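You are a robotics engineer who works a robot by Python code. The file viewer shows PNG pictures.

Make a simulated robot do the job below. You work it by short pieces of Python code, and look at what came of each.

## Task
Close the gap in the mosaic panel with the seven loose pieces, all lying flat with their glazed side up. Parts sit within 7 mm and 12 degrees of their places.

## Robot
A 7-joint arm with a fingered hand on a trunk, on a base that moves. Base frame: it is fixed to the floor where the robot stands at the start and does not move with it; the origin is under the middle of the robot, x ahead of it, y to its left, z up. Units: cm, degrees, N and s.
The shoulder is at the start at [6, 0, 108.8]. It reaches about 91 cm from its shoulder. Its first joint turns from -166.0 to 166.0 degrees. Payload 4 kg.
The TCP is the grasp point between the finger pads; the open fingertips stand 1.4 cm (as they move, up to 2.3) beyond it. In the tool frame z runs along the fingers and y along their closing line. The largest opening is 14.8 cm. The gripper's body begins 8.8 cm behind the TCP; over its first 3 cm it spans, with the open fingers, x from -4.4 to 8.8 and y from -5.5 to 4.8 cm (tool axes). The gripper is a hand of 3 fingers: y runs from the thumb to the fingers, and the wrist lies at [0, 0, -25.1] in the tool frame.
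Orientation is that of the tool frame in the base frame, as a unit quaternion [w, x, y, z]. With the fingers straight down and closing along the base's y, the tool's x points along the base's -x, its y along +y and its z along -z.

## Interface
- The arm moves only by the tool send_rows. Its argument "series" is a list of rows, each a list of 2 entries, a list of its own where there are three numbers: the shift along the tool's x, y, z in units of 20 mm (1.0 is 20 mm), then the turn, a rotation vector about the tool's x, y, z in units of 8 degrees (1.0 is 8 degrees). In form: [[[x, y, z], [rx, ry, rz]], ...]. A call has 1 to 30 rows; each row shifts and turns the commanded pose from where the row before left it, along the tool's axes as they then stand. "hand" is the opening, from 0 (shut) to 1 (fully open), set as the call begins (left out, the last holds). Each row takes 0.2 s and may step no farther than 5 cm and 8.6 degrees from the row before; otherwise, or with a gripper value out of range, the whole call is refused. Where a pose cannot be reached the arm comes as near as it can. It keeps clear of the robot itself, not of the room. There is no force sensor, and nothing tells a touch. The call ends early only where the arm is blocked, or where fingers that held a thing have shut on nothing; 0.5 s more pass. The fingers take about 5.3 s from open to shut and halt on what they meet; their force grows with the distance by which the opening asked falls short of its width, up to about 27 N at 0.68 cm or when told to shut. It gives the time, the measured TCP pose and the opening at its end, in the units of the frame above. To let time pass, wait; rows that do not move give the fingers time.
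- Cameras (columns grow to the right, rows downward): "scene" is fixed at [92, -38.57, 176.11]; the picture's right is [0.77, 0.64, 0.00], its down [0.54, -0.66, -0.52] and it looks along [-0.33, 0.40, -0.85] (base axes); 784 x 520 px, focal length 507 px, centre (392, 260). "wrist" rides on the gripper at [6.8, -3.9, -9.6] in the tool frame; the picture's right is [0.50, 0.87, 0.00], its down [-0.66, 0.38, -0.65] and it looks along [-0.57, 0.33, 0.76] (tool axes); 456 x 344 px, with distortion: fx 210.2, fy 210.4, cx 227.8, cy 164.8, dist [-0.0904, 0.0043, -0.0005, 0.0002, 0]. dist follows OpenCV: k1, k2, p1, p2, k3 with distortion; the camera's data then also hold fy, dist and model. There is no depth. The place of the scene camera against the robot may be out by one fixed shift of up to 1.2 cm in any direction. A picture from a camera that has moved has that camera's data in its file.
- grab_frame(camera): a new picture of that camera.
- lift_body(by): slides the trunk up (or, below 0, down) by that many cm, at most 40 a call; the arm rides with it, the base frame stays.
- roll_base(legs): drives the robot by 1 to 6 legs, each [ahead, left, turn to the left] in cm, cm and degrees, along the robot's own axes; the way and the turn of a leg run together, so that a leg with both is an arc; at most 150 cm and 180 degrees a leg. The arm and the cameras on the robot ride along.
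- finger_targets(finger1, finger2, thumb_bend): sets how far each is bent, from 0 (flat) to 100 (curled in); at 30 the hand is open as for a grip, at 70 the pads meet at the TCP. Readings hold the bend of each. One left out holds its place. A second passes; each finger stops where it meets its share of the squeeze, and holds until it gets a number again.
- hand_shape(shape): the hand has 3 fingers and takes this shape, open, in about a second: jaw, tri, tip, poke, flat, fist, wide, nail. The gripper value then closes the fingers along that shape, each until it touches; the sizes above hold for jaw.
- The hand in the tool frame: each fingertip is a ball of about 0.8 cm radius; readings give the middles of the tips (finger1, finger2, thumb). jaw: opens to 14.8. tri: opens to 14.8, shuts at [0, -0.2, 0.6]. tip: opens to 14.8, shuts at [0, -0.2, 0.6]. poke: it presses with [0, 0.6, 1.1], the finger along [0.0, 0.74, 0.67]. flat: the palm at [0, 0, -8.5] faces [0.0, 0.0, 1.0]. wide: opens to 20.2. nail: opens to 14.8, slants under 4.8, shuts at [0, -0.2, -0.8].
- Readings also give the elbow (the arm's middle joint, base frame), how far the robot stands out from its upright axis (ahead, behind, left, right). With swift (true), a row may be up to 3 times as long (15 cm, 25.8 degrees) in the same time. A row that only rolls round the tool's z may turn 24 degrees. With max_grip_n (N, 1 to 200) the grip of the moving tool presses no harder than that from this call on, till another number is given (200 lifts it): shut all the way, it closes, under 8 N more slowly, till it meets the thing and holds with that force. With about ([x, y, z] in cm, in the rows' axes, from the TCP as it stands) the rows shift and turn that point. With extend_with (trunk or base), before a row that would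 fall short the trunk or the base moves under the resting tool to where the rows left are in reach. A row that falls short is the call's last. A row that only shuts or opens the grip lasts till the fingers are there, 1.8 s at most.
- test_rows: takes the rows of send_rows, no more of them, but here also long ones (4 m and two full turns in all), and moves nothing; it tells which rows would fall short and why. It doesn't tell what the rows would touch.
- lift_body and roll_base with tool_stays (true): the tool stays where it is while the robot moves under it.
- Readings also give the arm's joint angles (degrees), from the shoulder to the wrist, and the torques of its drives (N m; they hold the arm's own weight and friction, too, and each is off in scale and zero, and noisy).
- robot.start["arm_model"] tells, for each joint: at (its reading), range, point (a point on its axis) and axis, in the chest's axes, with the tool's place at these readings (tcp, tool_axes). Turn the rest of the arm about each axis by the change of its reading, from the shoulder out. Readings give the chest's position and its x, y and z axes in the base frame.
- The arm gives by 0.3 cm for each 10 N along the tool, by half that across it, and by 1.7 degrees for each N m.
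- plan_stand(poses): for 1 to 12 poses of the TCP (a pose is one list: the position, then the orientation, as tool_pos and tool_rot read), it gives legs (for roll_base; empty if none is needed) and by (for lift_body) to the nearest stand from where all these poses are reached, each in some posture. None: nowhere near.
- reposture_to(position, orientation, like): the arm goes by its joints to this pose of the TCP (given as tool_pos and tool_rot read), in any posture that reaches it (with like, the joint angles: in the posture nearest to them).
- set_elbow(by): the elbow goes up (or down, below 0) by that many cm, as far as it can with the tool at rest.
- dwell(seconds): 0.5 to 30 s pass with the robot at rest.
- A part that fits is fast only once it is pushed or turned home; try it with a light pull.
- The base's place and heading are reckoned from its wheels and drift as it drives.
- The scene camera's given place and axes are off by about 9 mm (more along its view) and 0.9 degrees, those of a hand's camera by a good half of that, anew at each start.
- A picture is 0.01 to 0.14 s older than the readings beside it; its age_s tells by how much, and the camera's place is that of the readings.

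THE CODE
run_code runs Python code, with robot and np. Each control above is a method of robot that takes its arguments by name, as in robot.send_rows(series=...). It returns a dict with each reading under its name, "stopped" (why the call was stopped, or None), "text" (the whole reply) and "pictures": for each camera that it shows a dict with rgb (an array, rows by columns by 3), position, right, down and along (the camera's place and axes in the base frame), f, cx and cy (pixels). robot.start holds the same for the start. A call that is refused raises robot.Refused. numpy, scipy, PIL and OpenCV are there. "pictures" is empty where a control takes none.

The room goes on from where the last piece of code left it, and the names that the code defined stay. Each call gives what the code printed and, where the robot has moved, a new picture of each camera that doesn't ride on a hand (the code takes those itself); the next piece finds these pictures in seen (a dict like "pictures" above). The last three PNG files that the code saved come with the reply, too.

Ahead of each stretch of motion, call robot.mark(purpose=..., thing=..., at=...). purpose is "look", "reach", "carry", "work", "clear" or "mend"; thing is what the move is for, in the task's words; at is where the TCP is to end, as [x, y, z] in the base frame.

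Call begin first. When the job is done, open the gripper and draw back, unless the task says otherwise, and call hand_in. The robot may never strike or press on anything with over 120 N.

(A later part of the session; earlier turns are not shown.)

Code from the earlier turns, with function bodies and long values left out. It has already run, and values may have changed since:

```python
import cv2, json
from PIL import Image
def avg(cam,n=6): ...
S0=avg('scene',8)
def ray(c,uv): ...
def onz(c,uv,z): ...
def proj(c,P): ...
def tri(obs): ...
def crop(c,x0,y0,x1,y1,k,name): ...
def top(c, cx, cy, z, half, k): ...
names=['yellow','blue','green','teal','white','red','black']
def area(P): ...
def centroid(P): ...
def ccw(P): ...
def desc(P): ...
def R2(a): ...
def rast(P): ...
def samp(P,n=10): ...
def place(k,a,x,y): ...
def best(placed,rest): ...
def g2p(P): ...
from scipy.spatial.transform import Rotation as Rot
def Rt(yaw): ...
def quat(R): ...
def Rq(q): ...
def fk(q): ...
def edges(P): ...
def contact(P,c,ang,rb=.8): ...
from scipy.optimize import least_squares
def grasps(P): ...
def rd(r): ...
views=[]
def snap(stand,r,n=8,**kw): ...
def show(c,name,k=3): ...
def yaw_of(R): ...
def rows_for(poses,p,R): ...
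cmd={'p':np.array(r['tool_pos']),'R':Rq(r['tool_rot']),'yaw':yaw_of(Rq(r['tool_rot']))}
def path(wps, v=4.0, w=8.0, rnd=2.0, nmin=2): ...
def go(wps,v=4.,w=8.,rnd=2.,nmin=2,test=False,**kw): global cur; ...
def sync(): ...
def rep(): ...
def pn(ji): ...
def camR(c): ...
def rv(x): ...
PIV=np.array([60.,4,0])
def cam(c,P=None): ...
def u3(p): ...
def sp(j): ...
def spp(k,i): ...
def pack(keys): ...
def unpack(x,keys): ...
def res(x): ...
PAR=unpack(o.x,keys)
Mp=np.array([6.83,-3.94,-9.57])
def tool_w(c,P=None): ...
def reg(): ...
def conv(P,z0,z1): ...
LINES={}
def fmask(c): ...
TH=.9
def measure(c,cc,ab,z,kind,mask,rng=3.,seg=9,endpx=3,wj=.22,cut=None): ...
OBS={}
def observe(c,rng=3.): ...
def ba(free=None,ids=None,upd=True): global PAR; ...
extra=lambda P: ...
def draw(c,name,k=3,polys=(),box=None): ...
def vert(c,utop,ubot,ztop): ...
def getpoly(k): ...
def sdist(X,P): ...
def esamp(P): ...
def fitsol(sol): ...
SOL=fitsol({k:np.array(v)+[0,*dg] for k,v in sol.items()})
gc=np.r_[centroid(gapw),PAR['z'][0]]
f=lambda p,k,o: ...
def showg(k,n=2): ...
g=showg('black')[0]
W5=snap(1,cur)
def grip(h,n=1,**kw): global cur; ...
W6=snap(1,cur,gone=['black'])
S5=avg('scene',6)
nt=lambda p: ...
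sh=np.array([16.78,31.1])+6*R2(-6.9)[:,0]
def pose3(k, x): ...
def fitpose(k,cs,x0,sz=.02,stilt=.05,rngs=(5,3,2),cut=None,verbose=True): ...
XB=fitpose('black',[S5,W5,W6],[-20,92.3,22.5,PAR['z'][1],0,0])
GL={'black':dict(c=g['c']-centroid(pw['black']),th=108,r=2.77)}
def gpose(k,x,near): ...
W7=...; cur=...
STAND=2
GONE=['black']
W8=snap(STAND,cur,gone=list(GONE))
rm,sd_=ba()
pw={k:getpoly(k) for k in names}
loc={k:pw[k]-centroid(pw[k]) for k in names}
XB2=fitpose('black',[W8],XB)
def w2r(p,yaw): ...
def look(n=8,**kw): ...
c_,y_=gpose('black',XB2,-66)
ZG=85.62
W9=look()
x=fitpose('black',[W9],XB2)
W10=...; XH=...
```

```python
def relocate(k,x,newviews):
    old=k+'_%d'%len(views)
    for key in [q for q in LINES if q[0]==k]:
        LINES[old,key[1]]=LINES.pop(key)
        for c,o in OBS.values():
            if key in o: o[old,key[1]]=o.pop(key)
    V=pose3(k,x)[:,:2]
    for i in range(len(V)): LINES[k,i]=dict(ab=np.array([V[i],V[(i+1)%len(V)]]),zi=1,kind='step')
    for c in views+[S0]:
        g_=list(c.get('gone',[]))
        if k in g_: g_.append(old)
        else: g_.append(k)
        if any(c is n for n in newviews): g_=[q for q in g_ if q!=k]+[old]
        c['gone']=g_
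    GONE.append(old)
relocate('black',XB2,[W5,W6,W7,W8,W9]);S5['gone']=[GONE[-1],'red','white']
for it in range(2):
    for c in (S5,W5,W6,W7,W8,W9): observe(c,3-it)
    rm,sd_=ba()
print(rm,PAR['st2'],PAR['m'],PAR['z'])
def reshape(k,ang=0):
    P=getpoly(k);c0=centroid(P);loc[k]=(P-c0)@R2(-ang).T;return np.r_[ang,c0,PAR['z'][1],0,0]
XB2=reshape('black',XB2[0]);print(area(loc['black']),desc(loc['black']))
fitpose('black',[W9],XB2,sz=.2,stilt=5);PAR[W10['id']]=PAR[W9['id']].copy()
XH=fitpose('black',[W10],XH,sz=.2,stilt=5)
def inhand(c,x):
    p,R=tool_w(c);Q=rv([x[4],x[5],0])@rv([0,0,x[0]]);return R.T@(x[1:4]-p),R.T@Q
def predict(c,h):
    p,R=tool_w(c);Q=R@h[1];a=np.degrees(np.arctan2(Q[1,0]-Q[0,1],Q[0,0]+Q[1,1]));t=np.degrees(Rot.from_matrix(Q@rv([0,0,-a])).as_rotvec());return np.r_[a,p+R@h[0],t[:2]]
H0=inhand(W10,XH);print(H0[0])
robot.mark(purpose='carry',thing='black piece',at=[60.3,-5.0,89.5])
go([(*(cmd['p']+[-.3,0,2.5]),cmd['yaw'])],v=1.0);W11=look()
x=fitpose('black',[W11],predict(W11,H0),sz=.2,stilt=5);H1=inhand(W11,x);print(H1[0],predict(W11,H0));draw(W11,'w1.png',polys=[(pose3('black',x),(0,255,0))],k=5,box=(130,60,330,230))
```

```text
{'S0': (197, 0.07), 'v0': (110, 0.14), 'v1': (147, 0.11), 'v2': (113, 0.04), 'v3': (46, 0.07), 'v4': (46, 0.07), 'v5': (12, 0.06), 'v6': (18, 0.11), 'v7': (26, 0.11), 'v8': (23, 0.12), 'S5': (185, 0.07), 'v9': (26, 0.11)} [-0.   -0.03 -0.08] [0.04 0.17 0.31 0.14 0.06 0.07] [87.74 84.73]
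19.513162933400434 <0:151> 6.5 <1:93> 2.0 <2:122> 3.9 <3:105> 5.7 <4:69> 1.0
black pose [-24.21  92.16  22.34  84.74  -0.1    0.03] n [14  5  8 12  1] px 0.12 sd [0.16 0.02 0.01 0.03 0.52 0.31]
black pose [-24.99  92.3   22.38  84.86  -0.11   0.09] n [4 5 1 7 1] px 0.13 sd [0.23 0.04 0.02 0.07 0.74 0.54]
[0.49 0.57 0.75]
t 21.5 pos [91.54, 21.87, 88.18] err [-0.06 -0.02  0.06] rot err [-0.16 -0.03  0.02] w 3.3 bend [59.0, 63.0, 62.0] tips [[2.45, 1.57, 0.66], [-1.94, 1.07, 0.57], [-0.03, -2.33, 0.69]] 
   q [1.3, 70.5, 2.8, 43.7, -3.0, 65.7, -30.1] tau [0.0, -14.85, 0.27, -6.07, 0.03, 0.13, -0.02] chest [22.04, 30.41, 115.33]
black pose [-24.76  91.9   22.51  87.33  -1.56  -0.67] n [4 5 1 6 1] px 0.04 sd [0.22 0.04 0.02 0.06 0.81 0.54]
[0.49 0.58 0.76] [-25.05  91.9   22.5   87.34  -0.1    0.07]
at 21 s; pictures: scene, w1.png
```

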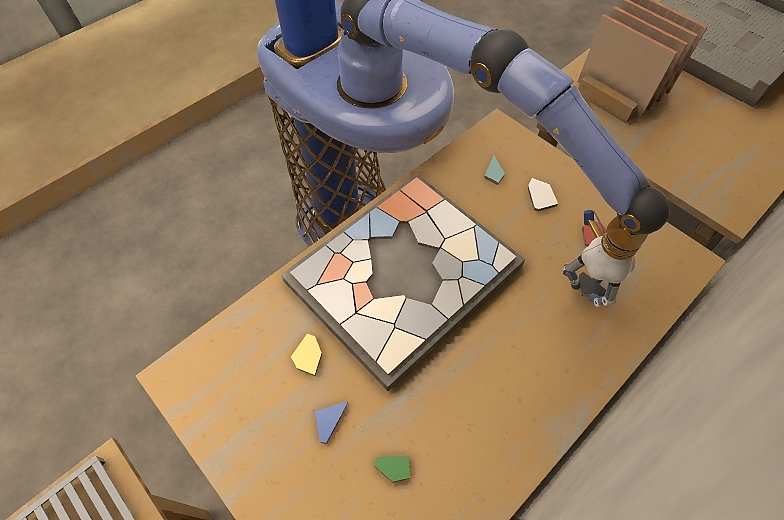

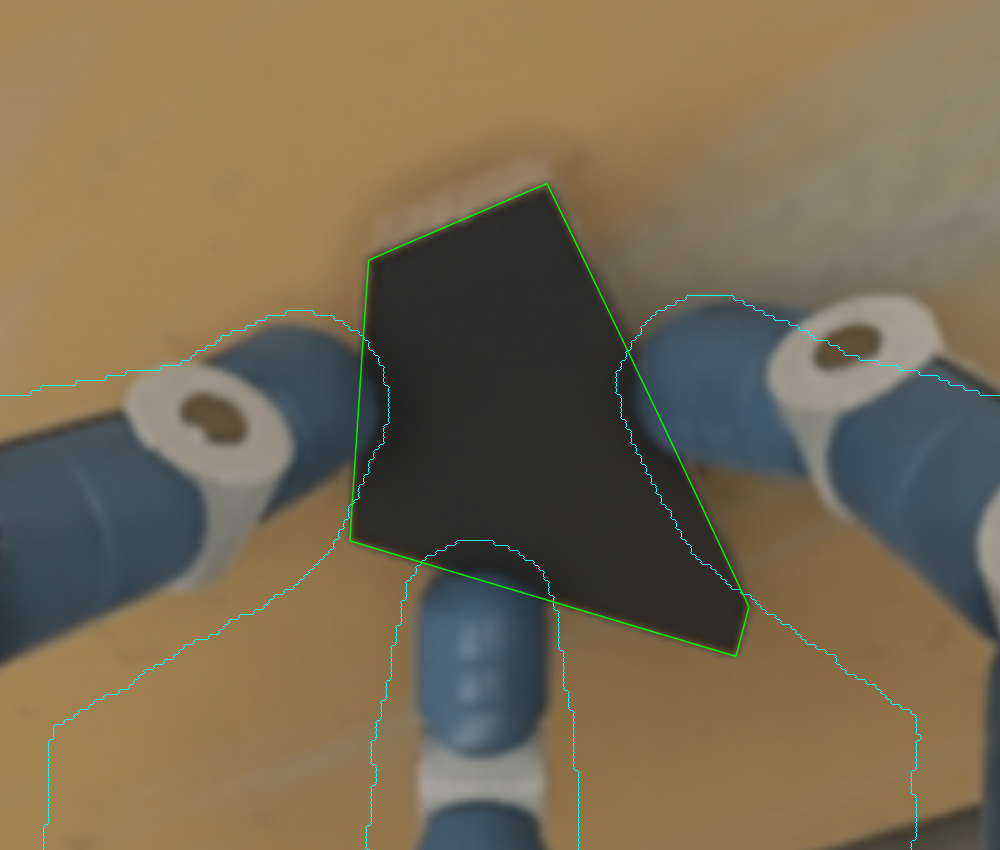

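```python
def fmask(c):
    m=np.zeros(c['rgb'].shape[:2],np.uint8)
    if 'dist' not in c: return m|c.get('extra',0)
    p,R=tool_w(c);cc=cam(c)
    for t in c['tips']:
        u=np.r_[t[:2]/np.linalg.norm(t[:2]),0];r_=np.linalg.norm(t[:2]);l=np.cross(u,[0,0,1]);l=l*np.sign(l@Mp)*(abs(l@Mp)>3)
        j3=t+u*(.6 if r_<7 else .2)+[0,0,-1.85];j2=u*(4.1+.42*r_)+[0,0,-4.1];j1=u*3.8+[0,0,-8.6]
        for a,b,ra,rb in ((t,j3,.98,.98),(j3,j2,.98,1.15),(j2,j1,1.15,1.2),(j3,j3+.8*l,.8,.8),(j2,j2+.8*l,1.1,1.1)):
            for s_ in np.linspace(0,1,8):
                X=p+R@(a+(b-a)*s_);d=X-cc['position'];d/=np.linalg.norm(d);e1=np.cross(d,[0,0,1]);e1/=np.linalg.norm(e1);e2=np.cross(d,e1);an=np.linspace(0,6.28,16)[:,None]
                Y=X+(ra+(rb-ra)*s_)*(np.cos(an)*e1+np.sin(an)*e2);Q=Y-cc['position']
                ok=Q@cc['along']>.45*np.linalg.norm(Q,axis=1)
                if ok.sum()>2: cv2.fillConvexPoly(m,proj(cc,Y[ok]).round().astype(np.int32),1)
    m[330:]=1
    return m|c.get('extra',0)
def pmask(c,V,dil=2):
    m=np.zeros(c['rgb'].shape[:2],np.uint8);u=proj(cam(c),np.vstack([V,V-[0,0,TH]]));cv2.fillConvexPoly(m,cv2.convexHull(u.round().astype(np.int32)),1)
    return cv2.dilate(m,np.ones((2*dil+1,2*dil+1),np.uint8))
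PLACED={};SKIP=set()
def locate(c,k=None,h=None,full=False,rngs=(5,2.5)):
    c['skip']=set(SKIP)
    for rng in rngs:
        if k: c['extra']=pmask(c,pose3(k,predict(c,h)))
        observe(c,rng);c.pop('extra',None)
        rm,sd_=ba() if full else ba(free=[c['id']],ids=[c['id']],upd=False)
    print('loc',rm[c['id']],PAR[c['id']],'stand',PAR['st%d'%STAND],'tool',tool_w(c)[0])
def tool_for(c,h,tg,z):
    x=predict(c,h);p,R=tool_w(c);da=(tg[0]-x[0]+180)%360-180;off=rv([0,0,da])@R@h[0]
    return np.r_[tg[1:3]-off[:2],z],da
gapw=getpoly('gap')
for k in names:
    if k!='black': reshape(k)
SOL=fitsol(SOL);print(SOL)
pt,da=tool_for(W11,H1,SOL['black'],90.6);T=w2r(pt,0);T[3]=cmd['yaw']+da;print(T)
go([(89,20,93,cmd['yaw']+.1*da),(T[0],T[1],93,T[3]),T],v=3.5,rnd=3)
W12=look();locate(W12,'black',H1,full=True);print(PAR['m'],PAR['z'])
x=fitpose('black',[W12],predict(W12,H1),sz=.1,stilt=3);H2=inhand(W12,x);print(H2[0])
gapw=getpoly('gap');SOL=fitsol(SOL);print(SOL['black'])
draw(W12,'w1.png',polys=[(pose3('black',x),(0,255,0)),(pose3('black',[*SOL['black'],PAR['z'][0],0,0]),(255,0,0))])
```

```text
joint 0.2680224561291019 rms 0.027819684974528736 -0.206993152815685 0.0799136797004189
{'yellow': array([84.69, 61.05,  6.15]), 'blue': array([221.14,  61.34,   1.19]), 'green': array([286.52,  55.84,   7.96]), 'teal': array([218.41,  58.35,  -1.1 ]), 'white': array([324.78,  66.36,   1.36]), 'red': array([273.2 ,  54.47,   2.81]), 'black': array([351.81,  60.45,  -4.52])}
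[ 60.35  -5.23  90.6  -49.36]
t 25.0 pos [60.22, -5.22, 90.3] err [-0.13  0.01 -0.3 ] rot err [ 0.06 -0.15  0.08] w 3.26 bend [59.0, 62.0, 62.0] tips [[2.42, 1.55, 0.56], [-1.93, 1.06, 0.64], [-0.03, -2.33, 0.69]] 
   q [45.8, 40.7, 6.6, 101.0, -6.8, 38.6, -82.8] tau [-0.62, -11.52, 0.39, -4.14, -0.06, -0.11, 0.04] chest [22.01, 30.4, 115.33]
loc (123, 0.08) [ 0.02 -0.02 -0.05  0.01  0.   -0.05] stand [ 0.01 -0.06 -0.05] tool [60.27 -5.37 90.3 ]
[0.04 0.18 0.32 0.13 0.06 0.12] [87.75 84.76]
black pose [-9.26 60.3  -4.62 89.74  0.52  1.59] n [4 5 1 7 1] px 0.09 sd [0.3  0.12 0.02 0.18 1.14 1.56]
[0.56 0.51 0.55]
joint 0.2697601300765315 rms 0.028421165916881076 -0.21787658171680196 0.05899279866464324
[351.79  60.42  -4.51]
at 25 s; pictures: scene, w1.png
```

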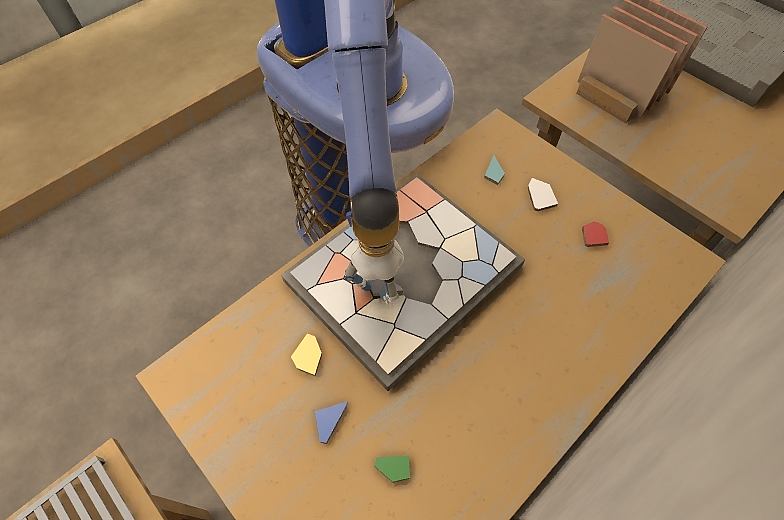

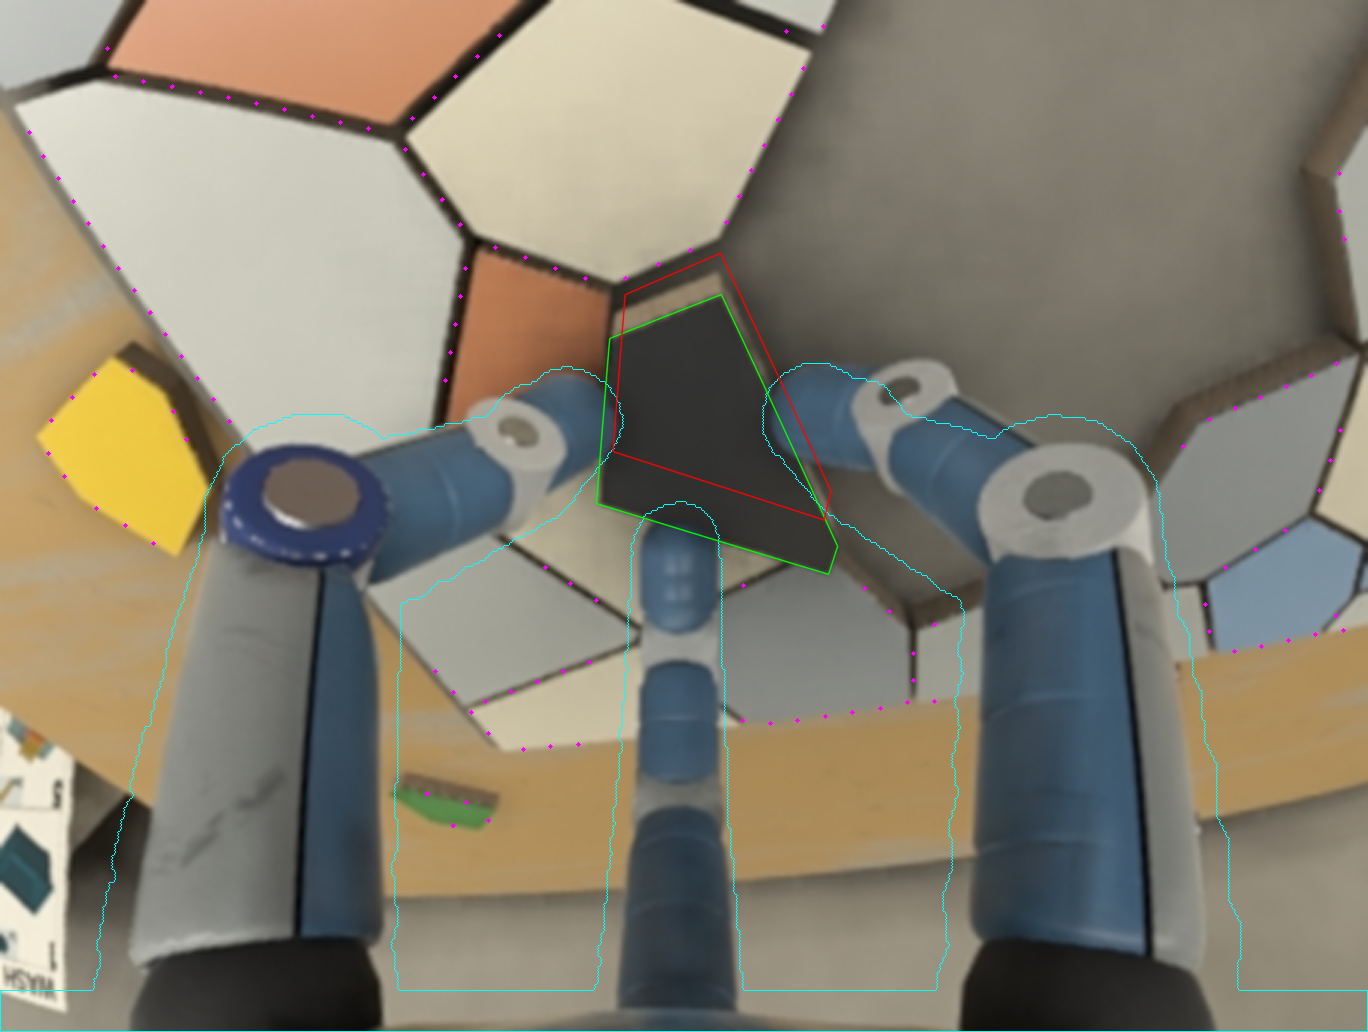

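```python
def fitpose(k,cs,x0,sz=.02,stilt=.05,rngs=(5,3,2),cut=None,verbose=True):
    x=np.array(x0,float);x0=x.copy();cl=[(c,cam(c),fmask(c)) for c in cs]
    for rng in rngs:
        V=pose3(k,x);ob=[]
        for c,cc,mk in cl:
            for i in range(len(V)):
                j=(i+1)%len(V);zm=(V[i,2]+V[j,2])/2
                ab=np.array([cc['position']+(v-cc['position'])*(zm-cc['position'][2])/(v[2]-cc['position'][2]) for v in (V[i],V[j])])[:,:2]
                for u in measure(c,cc,ab,zm,'step',mk,rng if 'dist' in c else min(rng,2.),seg=6,cut=cut): ob.append((i,j,cc['position'],ray(cc,u)[0],cc['f']))
        I,Jj,O,D,F=[np.array(z) for z in zip(*ob)]
        def res(x):
            V=pose3(k,x);n=np.cross(V[I]-O,V[Jj]-O);n/=np.linalg.norm(n,axis=1,keepdims=True);e=(n*D).sum(1)*F/.3
            return np.r_[e/(1+e*e)**.28,(x[3]-x0[3])/sz,(x[4:]-x0[4:])/stilt,(x[:3]-x0[:3])/[20,2,2]]
        o=least_squares(res,x,x_scale=[1,.1,.1,.1,1,1]);x=o.x
    fitpose.n=len(I);fitpose.px=np.median(np.abs(o.fun[:-6]))*.45
    if verbose: print(k,'pose',x,'n',np.bincount(I,minlength=len(V)),'px',round(fitpose.px,2),'sd',np.sqrt(np.diag(np.linalg.inv(o.jac.T@o.jac))))
    return x
def clear(k,x):
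    V=pose3(k,x)[:,:2];t,n,L=edges(V);o=[]
    for i in range(len(V)):
        X=V[i]+np.linspace(0,L[i],15)[:,None]*t[i];o.append(np.min([-sdist(X,gapw)]+[sdist(X,place(j,*PLACED[j][:3])) for j in PLACED if j!=k]))
    return np.array(o)
xg=fitpose('black',[W10],np.r_[XH[:3],tool_w(W10)[0][2]-.86,0,0]);H=inhand(W10,xg);print(H[0])
x=fitpose('black',[W12],predict(W12,H),sz=.03,stilt=1.5);H=inhand(W12,x);print(H[0],clear('black',x))
def nudge(c,h,tg,z,v=.4):
    pt,da=tool_for(c,h,tg,z);d=rv([0,0,-PAR['st%d'%STAND][2]])@(pt-tool_w(c)[0]);print('nudge',d,round(da,2))
    wp=[(*(cmd['p']+d),cmd['yaw']+da)]
    if d[2]<-.4: wp=[(*(cmd['p']+d*[1,1,.45]),cmd['yaw']+da)]+wp
    go(wp,v=v,rnd=.2)
nudge(W12,H,SOL['black'],89.65)
W13=look();locate(W13,'black',H);x=fitpose('black',[W13],predict(W13,H),sz=.03,stilt=1.5);print(clear('black',x))
draw(W13,'w1.png',polys=[(pose3('black',x)-[0,0,TH],(0,255,0)),(pose3('black',[*SOL['black'],PAR['z'][0],0,0]),(255,0,0))],k=6,box=(140,60,320,220))
```

```text
black pose [-25.27  92.33  22.32  84.77  -0.    -0.01] n [4 5 1 6 1] px 0.18 sd [0.25 0.01 0.01 0.02 0.05 0.05]
[0.44 0.59 0.84]
black pose [-9.02 60.48 -4.64 89.46 -1.   -0.95] n [4 5 0 6 1] px 0.09 sd [0.21 0.02 0.01 0.03 0.66 0.39]
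[0.42 0.63 0.84] [0.35 0.28 0.1  0.09 0.09]
nudge [-0.05  0.13 -0.65] 0.81
t 26.0 pos [60.25, -5.2, 89.77] err [-0.05 -0.1  -0.18] rot err [-0.05 -0.1  -0.01] w 3.32 bend [59.0, 63.0, 62.0] tips [[2.47, 1.56, 0.61], [-1.93, 1.06, 0.53], [-0.03, -2.33, 0.69]] 
   q [45.7, 41.2, 6.7, 101.3, -7.2, 37.8, -83.1] tau [-0.28, -11.34, 0.53, -4.49, 0.01, -0.04, 0.04] chest [22.03, 30.4, 115.33]
loc (121, 0.1) [ 0.    0.08  0.01  0.05 -0.03 -0.04] stand [ 0.01 -0.06 -0.05] tool [60.28 -5.21 89.8 ]
black pose [-7.46 60.46 -4.47 88.97 -1.23 -1.65] n [5 5 1 6 1] px 0.13 sd [0.21 0.02 0.01 0.03 0.61 0.4 ]
[0.3  0.3  0.26 0.26 0.33]
at 26 s; pictures: scene, w1.png
```

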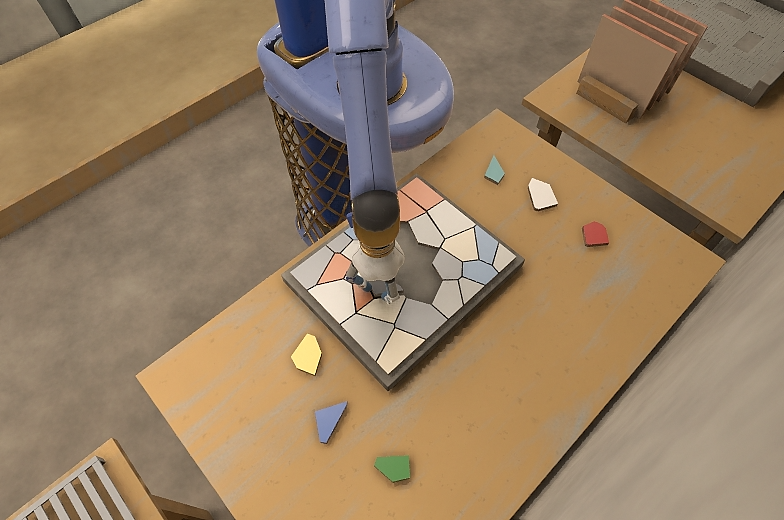

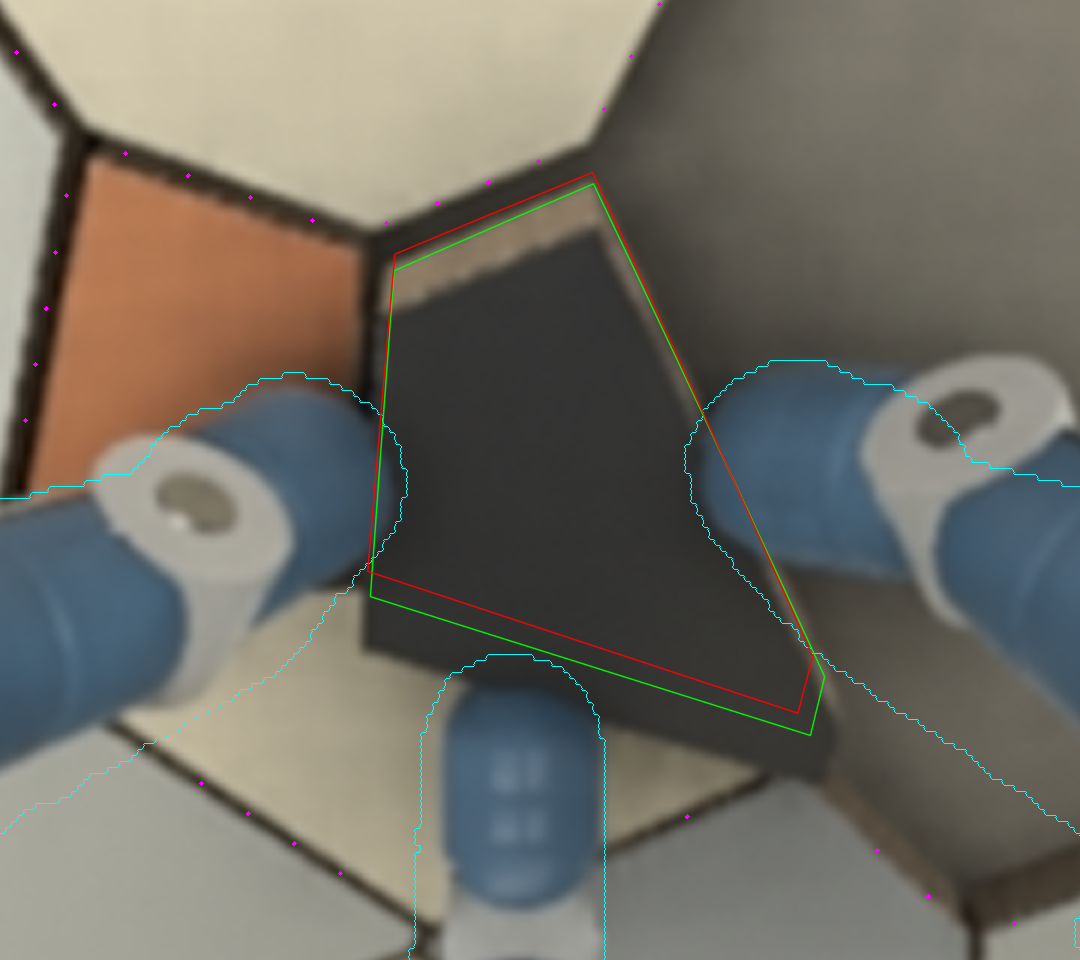

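```python
go([(*(cmd['p']+[0,0,-.38]),cmd['yaw'])],v=.4)
W14=look();locate(W14,'black',H);x=fitpose('black',[W14],predict(W14,H),sz=.03,stilt=1.5);cl=clear('black',x);print(cl)
def release(k,by=5):
    global cur
    robot.mark(purpose='clear',thing=k+' piece',at=[float(v) for v in cmd['p']])
    b=cur['bend'];cur=robot.finger_targets(finger1=b[0]-by,finger2=b[1]-by,thumb_bend=b[2]-by);rep()
if cl.min()>.12:
    release('black');W15=look();SKIP|={('gap',i) for i in (8,9,10,11)}
    W15['skip']=set(SKIP);locate(W15)
    xp=fitpose('black',[W15],[*x[:3],PAR['z'][0],0,0],sz=.2,stilt=4);print(clear('black',xp))
    draw(W15,'w1.png',polys=[(pose3('black',[*SOL['black'],PAR['z'][0],0,0]),(255,0,0))],k=6,box=(140,60,320,220))
```

```text
t 27.0 pos [60.35, -5.13, 89.62] err [ 0.05 -0.03  0.05] rot err [-0.05 -0.1  -0.01] w 3.32 bend [59.0, 63.0, 62.0] tips [[2.47, 1.56, 0.61], [-1.93, 1.06, 0.53], [-0.03, -2.33, 0.69]] 
   q [45.6, 41.5, 6.6, 101.5, -7.2, 37.4, -83.0] tau [-0.37, -10.92, 0.41, -4.52, -0.02, -0.1, 0.05] chest [22.02, 30.41, 115.33]
loc (119, 0.1) [-0.02  0.06 -0.06  0.01  0.03  0.05] stand [ 0.01 -0.06 -0.05] tool [60.3  -5.15 89.51]
black pose [-7.28 60.48 -4.41 88.69 -1.29 -1.57] n [5 5 2 6 1] px 0.14 sd [0.22 0.02 0.01 0.03 0.6  0.4 ]
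[0.32 0.32 0.29 0.29 0.39]
t 28.3 pos [60.37, -5.14, 89.61] err [ 0.07 -0.04  0.04] rot err [-0.05 -0.1  -0.01] w 4.6 bend [54.0, 58.0, 56.0] tips [[3.21, 1.93, 0.61], [-2.59, 1.52, 0.54], [0.0, -3.33, 0.56]] 
   q [45.6, 41.5, 6.6, 101.4, -7.2, 37.4, -83.0] tau [-0.26, -11.28, 0.46, -4.27, 0.01, 0.0, 0.02] chest [22.03, 30.4, 115.33]
loc (110, 0.13) [-0.05  0.09 -0.07 -0.01  0.01  0.05] stand [ 0.01 -0.06 -0.05] tool [60.29 -5.13 89.49]
black pose [-11.47  60.21  -4.23  88.36  -6.49  -0.24] n [ 8  5  2 11  1] px 0.21 sd [0.2  0.07 0.01 0.11 1.28 1.14]
[0.39 0.06 0.06 0.31 0.4 ]
at 28 s; pictures: scene, w1.png
```

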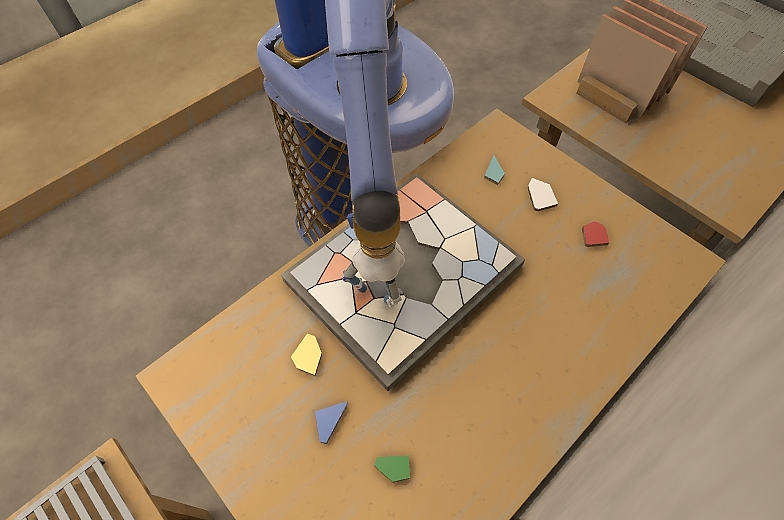

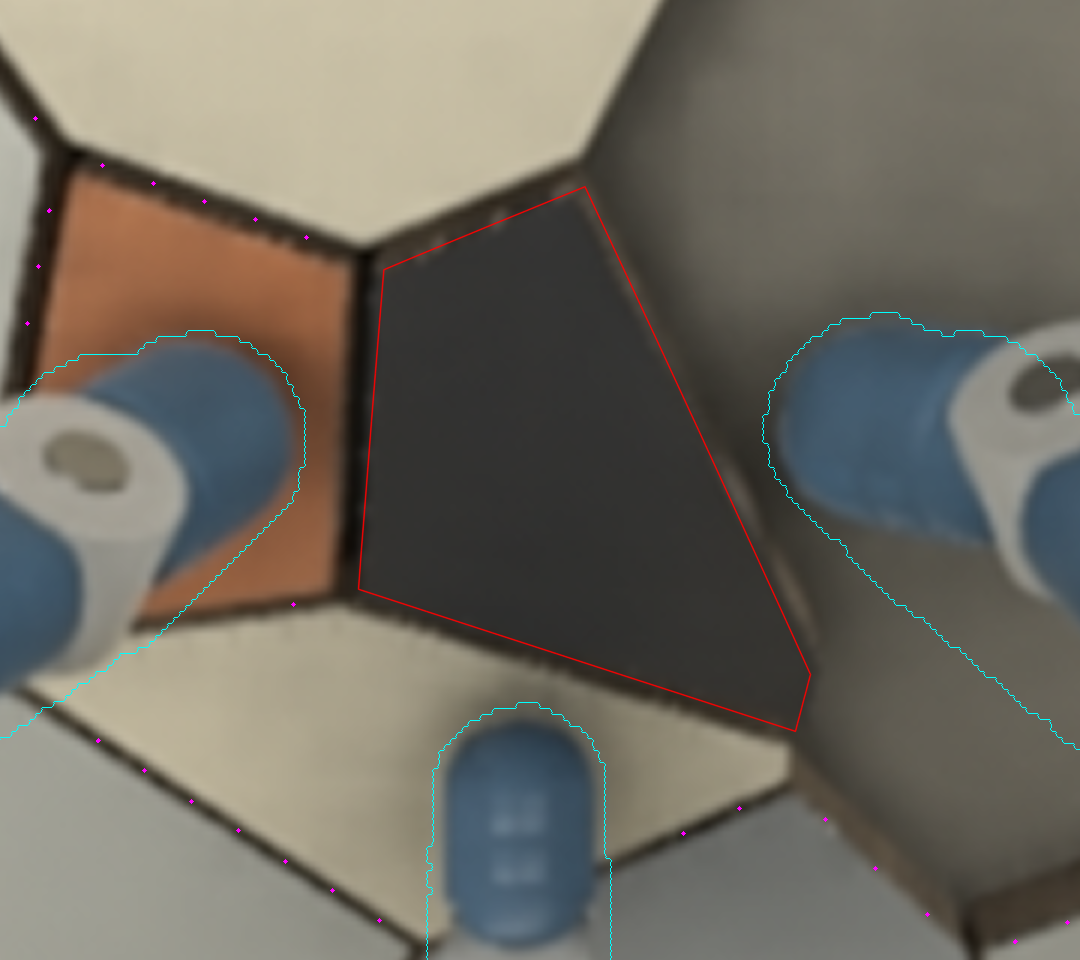

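```python
PLACED['black']=np.r_[SOL['black']+[0,0,-.03],PAR['z'][0],0,0]
for c in (W10,W11,W13,W14):
    p,R=tool_w(c);x=fitpose('black',[c],predict(c,H),sz=.03,stilt=1.5,verbose=False);Tp=p+c['tips']@R.T;print(sdist(Tp[:,:2],pose3('black',x)[:,:2]),Tp[:,2]-x[3])
crop(W14,170,90,300,220,8,'a.png')
def grasps2(P,dr=.5):
    out=[];c0=centroid(P)
    for th in range(0,120,3):
        for dx in np.arange(-1.2,1.21,.15):
            for dy in np.arange(-1.2,1.21,.15):
                cs=[contact(P,c0+[dx,dy],th+120*j,.65) for j in range(3)];rr=np.array([x[0] for x in cs])
                if np.ptp(rr)>dr: continue
                C=np.array([x[3] for x in cs]);Nn=np.array([x[4] for x in cs]);w=np.linalg.solve(np.vstack([C.T,np.ones(3)]),[*c0,1])
                try: fn=np.linalg.solve(np.vstack([Nn.T,np.ones(3)]),[0,0,1])
                except: continue
                tq=sum(fn[j]*((C[j]-c0)[0]*Nn[j][1]-(C[j]-c0)[1]*Nn[j][0]) for j in range(3))
                dev=max(abs(x[5]) for x in cs);mg=min(x[2] for x in cs)
                out.append(dict(cost=dev/15+2.5*max(0,.9-mg)+2*abs(tq)+4*(1/3-w.min())+3*(1/3-fn.min())+.6*np.ptp(rr),th=th,c=c0+[dx,dy],r=rr,e=[x[1] for x in cs],dev=[round(x[5]) for x in cs],mg=mg,w=w,fn=fn,tq=tq))
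    out.sort(key=lambda d:d['cost']);kp=[]
    for g in out:
        if all(set(g['e'])!=set(h['e']) for h in kp): kp.append(g)
    return kp
GG={}
for k in names[:6]:
    GG[k]=grasps2(loc[k],1.0)
    for g in GG[k][:2]: print(k,{a:(np.round(b,2).tolist()) for a,b in g.items()})
```

```text
[0.68 0.42 0.67] [0.16 0.25 0.14]
[0.67 0.48 0.67] [0.16 0.26 0.13]
[0.69 0.44 0.68] [0.21 0.3  0.13]
[0.68 0.45 0.68] [0.21 0.29 0.13]
yellow {'cost': 1.83, 'th': 60, 'c': [-0.15, 0.15], 'r': [3.12, 3.1, 4.04], 'e': [0, 2, 4], 'dev': [4, 10, -11], 'mg': 0.81, 'w': [0.34, 0.35, 0.31], 'fn': [0.4, 0.28, 0.32], 'tq': -0.01}
yellow {'cost': 3.27, 'th': 9, 'c': [-0.15, 0.6], 'r': [3.19, 4.12, 4.1], 'e': [5, 1, 3], 'dev': [18, -19, 4], 'mg': 0.63, 'w': [0.43, 0.2, 0.37], 'fn': [0.26, 0.31, 0.43], 'tq': -0.03}
blue {'cost': 1.76, 'th': 12, 'c': [-0.45, -0.15], 'r': [2.68, 2.64, 2.57], 'e': [2, 3, 0], 'dev': [2, 16, -18], 'mg': 2.39, 'w': [0.45, 0.29, 0.26], 'fn': [0.42, 0.27, 0.3], 'tq': -0.01}
blue {'cost': 8.22, 'th': 66, 'c': [0.15, -1.05], 'r': [3.77, 3.09, 3.61], 'e': [2, 0, 1], 'dev': [-52, 48, -9], 'mg': 0.47, 'w': [0.45, 0.35, 0.21], 'fn': [0.73, 0.8, -0.53], 'tq': -0.08}
green {'cost': 1.99, 'th': 30, 'c': [0.15, 0.0], 'r': [3.21, 2.62, 2.63], 'e': [4, 0, 2], 'dev': [13, -17, 1], 'mg': 1.03, 'w': [0.26, 0.41, 0.33], 'fn': [0.28, 0.31, 0.41], 'tq': -0.03}
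green {'cost': 3.62, 'th': 114, 'c': [0.15, -0.45], 'r': [2.99, 2.71, 2.92], 'e': [0, 2, 3], 'dev': [19, 37, -32], 'mg': 0.96, 'w': [0.4, 0.32, 0.28], 'fn': [0.49, 0.09, 0.42], 'tq': -0.03}
teal {'cost': 2.62, 'th': 54, 'c': [0.15, -0.3], 'r': [2.68, 2.67, 3.29], 'e': [3, 0, 1], 'dev': [5, 22, -20], 'mg': 1.09, 'w': [0.36, 0.43, 0.21], 'fn': [0.44, 0.26, 0.3], 'tq': 0.01}
teal {'cost': 3.72, 'th': 96, 'c': [0.45, -0.15], 'r': [3.01, 2.97, 3.05], 'e': [3, 0, 2], 'dev': [-37, -20, 31], 'mg': 1.11, 'w': [0.41, 0.37, 0.22], 'fn': [0.1, 0.48, 0.41], 'tq': -0.01}
white {'cost': 3.16, 'th': 78, 'c': [0.45, -0.15], 'r': [3.67, 3.79, 3.92], 'e': [5, 2, 4], 'dev': [-28, 26, 8], 'mg': 1.07, 'w': [0.34, 0.39, 0.27], 'fn': [0.47, 0.48, 0.05], 'tq': 0.02}
white {'cost': 3.7, 'th': 96, 'c': [0.15, 0.0], 'r': [4.26, 3.32, 4.28], 'e': [0, 2, 4], 'dev': [6, 8, -10], 'mg': 0.14, 'w': [0.29, 0.44, 0.27], 'fn': [0.39, 0.28, 0.34], 'tq': 0.06}
red {'cost': 2.37, 'th': 81, 'c': [0.0, 0.15], 'r': [3.47, 3.3, 3.4], 'e': [0, 3, 4], 'dev': [-10, 16, -5], 'mg': 0.69, 'w': [0.27, 0.35, 0.38], 'fn': [0.4, 0.37, 0.23], 'tq': 0.04}
red {'cost': 3.59, 'th': 51, 'c': [0.3, 0.3], 'r': [2.79, 3.74, 3.61], 'e': [5, 2, 4], 'dev': [-12, -16, 25], 'mg': 0.64, 'w': [0.34, 0.32, 0.34], 'fn': [0.15, 0.45, 0.4], 'tq': 0.06}
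at 28 s; pictures: a.png
```

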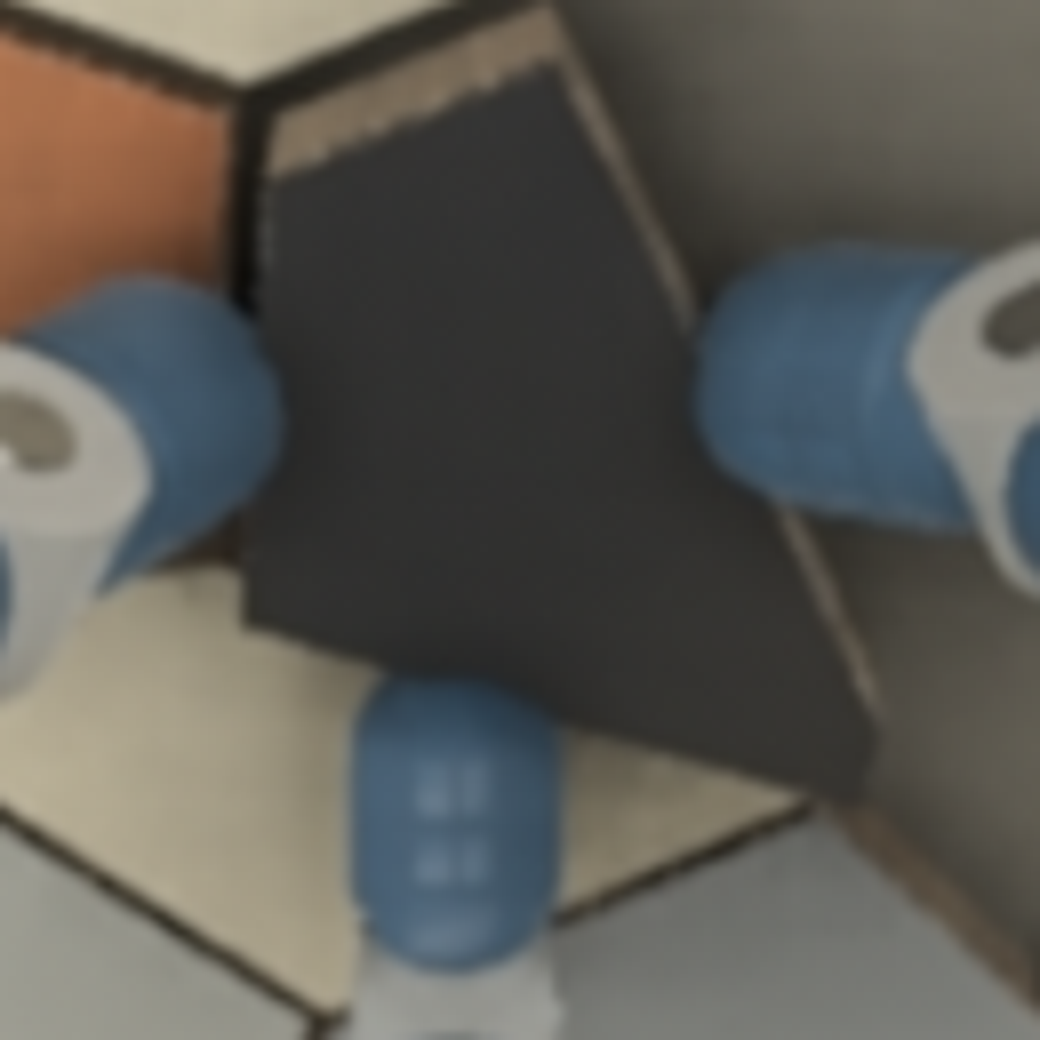

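```python
for k in names[:6]: GL[k]=dict(c=GG[k][0]['c'],th=GG[k][0]['th'],r=GG[k][0]['r'].max())
def hover(k,near,zh=88.3):
    global WH,XT
    XT=reshape(k);c_,y_=gpose(k,XT,near);T=w2r([*c_,zh],y_)
    robot.mark(purpose='reach',thing=k+' piece',at=[float(T[0]),float(T[1]),85.6])
    go([(*cmd['p'][:2],93,cmd['yaw']),(T[0],T[1],92.5,T[3]),T],v=4,rnd=2.,hand=float((2*(GL[k]['r']+1.15)-1.6)/14.8))
    aim(k)
def aim(k):
    global WH,XT,SH
    WH=look();SH=avg('scene',3);x=fitpose(k,[WH],XT,rngs=(7,4,2))
    if np.linalg.norm(x[1:3]-XT[1:3])<.35 and fitpose.px<.5 and fitpose.n>12:
        locate(WH,full=True);XT=reshape(k);print(XT,desc(loc[k]))
    else: print('MOVED?')
    draw(WH,'w1.png',polys=[(pose3(k,XT),(0,255,0))],k=2)
hover('white',-72)
def gapview(name='g.png',c=None):
    c=c or avg('scene',6);im=top(cam(c),gc[0],gc[1],PAR['z'][0],12.5,40).copy()
    for k in names: cv2.polylines(im,[(g2p(place(k,*(PLACED[k][:3] if k in PLACED else SOL[k])))*8).round().astype(np.int32)],True,(0,255,0) if k in PLACED else (255,0,255),1,cv2.LINE_AA,shift=3)
    Image.fromarray(im).save(name);return c
gapview();
```

```text
t 31.7 pos [71.8, 38.52, 88.51] err [-0.24  0.22  0.21] rot err [-0.25  0.04  0.09] w 8.45 bend [47.0, 47.0, 47.0] tips [[4.39, 2.53, 0.59], [-4.29, 2.55, 0.57], [0.1, -5.08, 0.64]] 
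   q [-16.2, 39.5, 2.4, 108.1, -3.3, 32.5, -4.1] tau [0.2, -10.91, 0.41, -3.66, 0.1, -0.08, -0.03] chest [22.04, 30.42, 115.33]
white pose [ 0.22 71.58 38.25 84.71  0.01  0.01] n [10  5 11  1  9 10] px 0.34 sd [0.15 0.01 0.01 0.02 0.05 0.05]
loc (64, 0.06) [ 0.04  0.04 -0.01  0.03 -0.    0.05] stand [ 0.02 -0.02 -0.05] tool [71.88 38.46 88.47]
[ 0.   71.58 38.38 84.79  0.    0.  ] <0:128> 4.3 <1:91> 2.5 <2:147> 6.4 <3:130> 0.9 <4:127> 5.0 <5:97> 5.7
at 32 s; pictures: scene, w1.png, g.png
```

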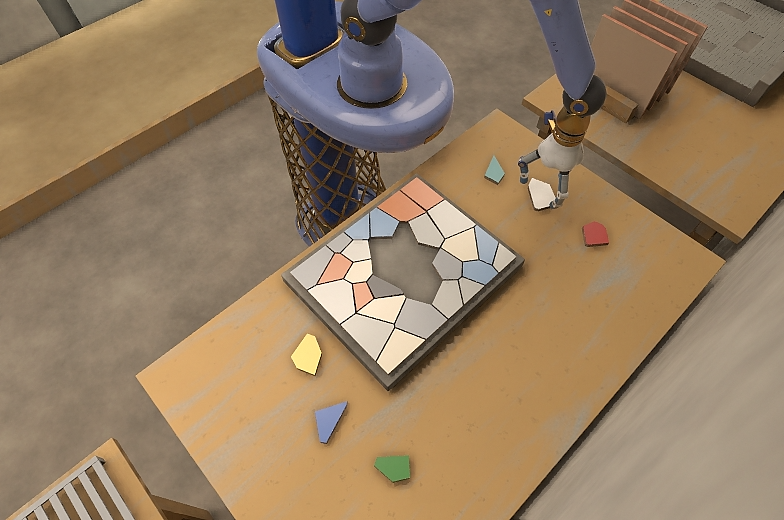

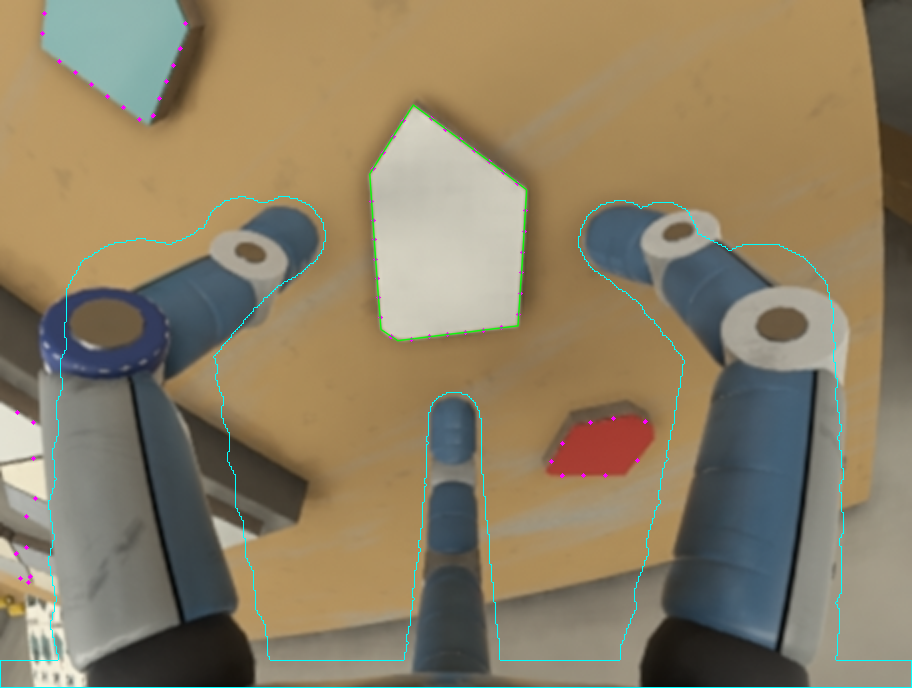

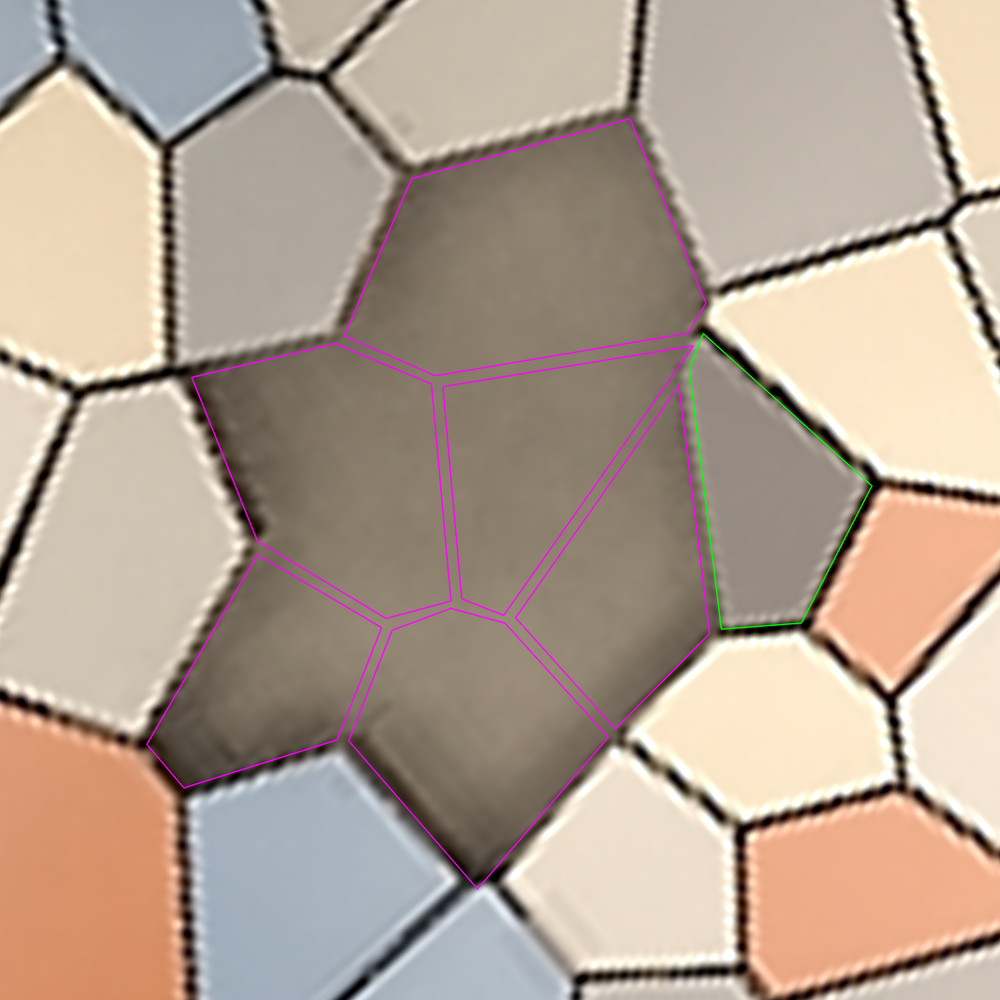

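```python
ZG=85.58
def take(k,F=7):
    global WG,H,XT,WD
    c_,y_=gpose(k,XT,cmd['yaw']);go([w2r([*c_,ZG],y_)],v=1.0);WD=look();x=fitpose(k,[WD],XT,rngs=(7,4,2))
    if not(np.linalg.norm(x[1:3]-XT[1:3])<.35 and fitpose.px<.6 and fitpose.n>12) or cur['tool_pos'][2]>85.78:
        print('NOT GRIPPED');show(WD,'w1.png',2);return False
    locate(WD,full=True);XT=reshape(k);return shut(k,F)
def shut(k,F=7):
    global WG,H
    grip(0,max_grip_n=F);GONE.append(k);WG=look();PAR[WG['id']]=PAR[WD['id']].copy()
    x=fitpose(k,[WG],np.r_[XT[:3],PAR['z'][1]+tool_w(WG)[0][2]-tool_w(WD)[0][2],0,0],sz=.06,stilt=1.5,rngs=(9,5,3,2));H=inhand(WG,x)
    p,R=tool_w(WG);Tp=p+WG['tips']@R.T;d=sdist(Tp[:,:2],pose3(k,x)[:,:2]);print('in hand',H[0],'tips',d,Tp[:,2]-x[3],'m',PAR['m'],PAR['z'])
    draw(WG,'w1.png',polys=[(pose3(k,x),(0,255,0))],k=4,box=(110,50,350,230));return fitpose.px<.4 and d.max()<1 and d.min()>.2
print(take('white'))
```

```text
t 33.2 pos [71.8, 38.3, 85.58] err [-0.17  0.04  0.  ] rot err [-0.25  0.04  0.18] w 8.45 bend [47.0, 47.0, 47.0] tips [[4.39, 2.53, 0.59], [-4.29, 2.55, 0.57], [0.1, -5.08, 0.64]] 
   q [-16.1, 43.4, 2.2, 107.5, -3.5, 29.1, -4.2] tau [-0.43, -11.3, 0.06, -3.43, 0.03, -0.09, 0.06] chest [22.03, 30.42, 115.33]
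white pose [-0.08 71.51 38.34 84.77 -0.    0.  ] n [13  7 13  1 10 11] px 0.09 sd [0.09 0.01 0.   0.01 0.05 0.05]
loc (63, 0.09) [ 0.05  0.03  0.03  0.02 -0.06  0.04] stand [ 0.04 -0.02 -0.06] tool [72.   38.27 85.62]
None
t 35.1 pos [71.81, 38.32, 85.53] err [-0.16  0.06 -0.05] rot err [-0.23 -0.12  0.18] w 5.71 bend [55.0, 55.0, 55.0] tips [[3.2, 1.86, 0.6], [-3.23, 1.92, 0.59], [0.02, -3.46, 0.61]] 
   q [-16.1, 43.5, 2.2, 107.5, -3.5, 29.0, -4.2] tau [-0.09, -11.25, 0.17, -3.76, 0.03, 0.02, 0.0] chest [22.04, 30.42, 115.33]
white pose [-0.94 71.66 38.52 84.81 -0.08  0.04] n [13  7  7  1  5  6] px 0.07 sd [0.1  0.01 0.01 0.03 0.28 0.34]
in hand [ 0.33 -0.26  0.76] tips [0.59 0.48 0.54] [0.15 0.18 0.14] m [ 0.04  0.15  0.3   0.12  0.06 -0.02] [87.79 84.79]
True
at 35 s; pictures: scene, w1.png
```

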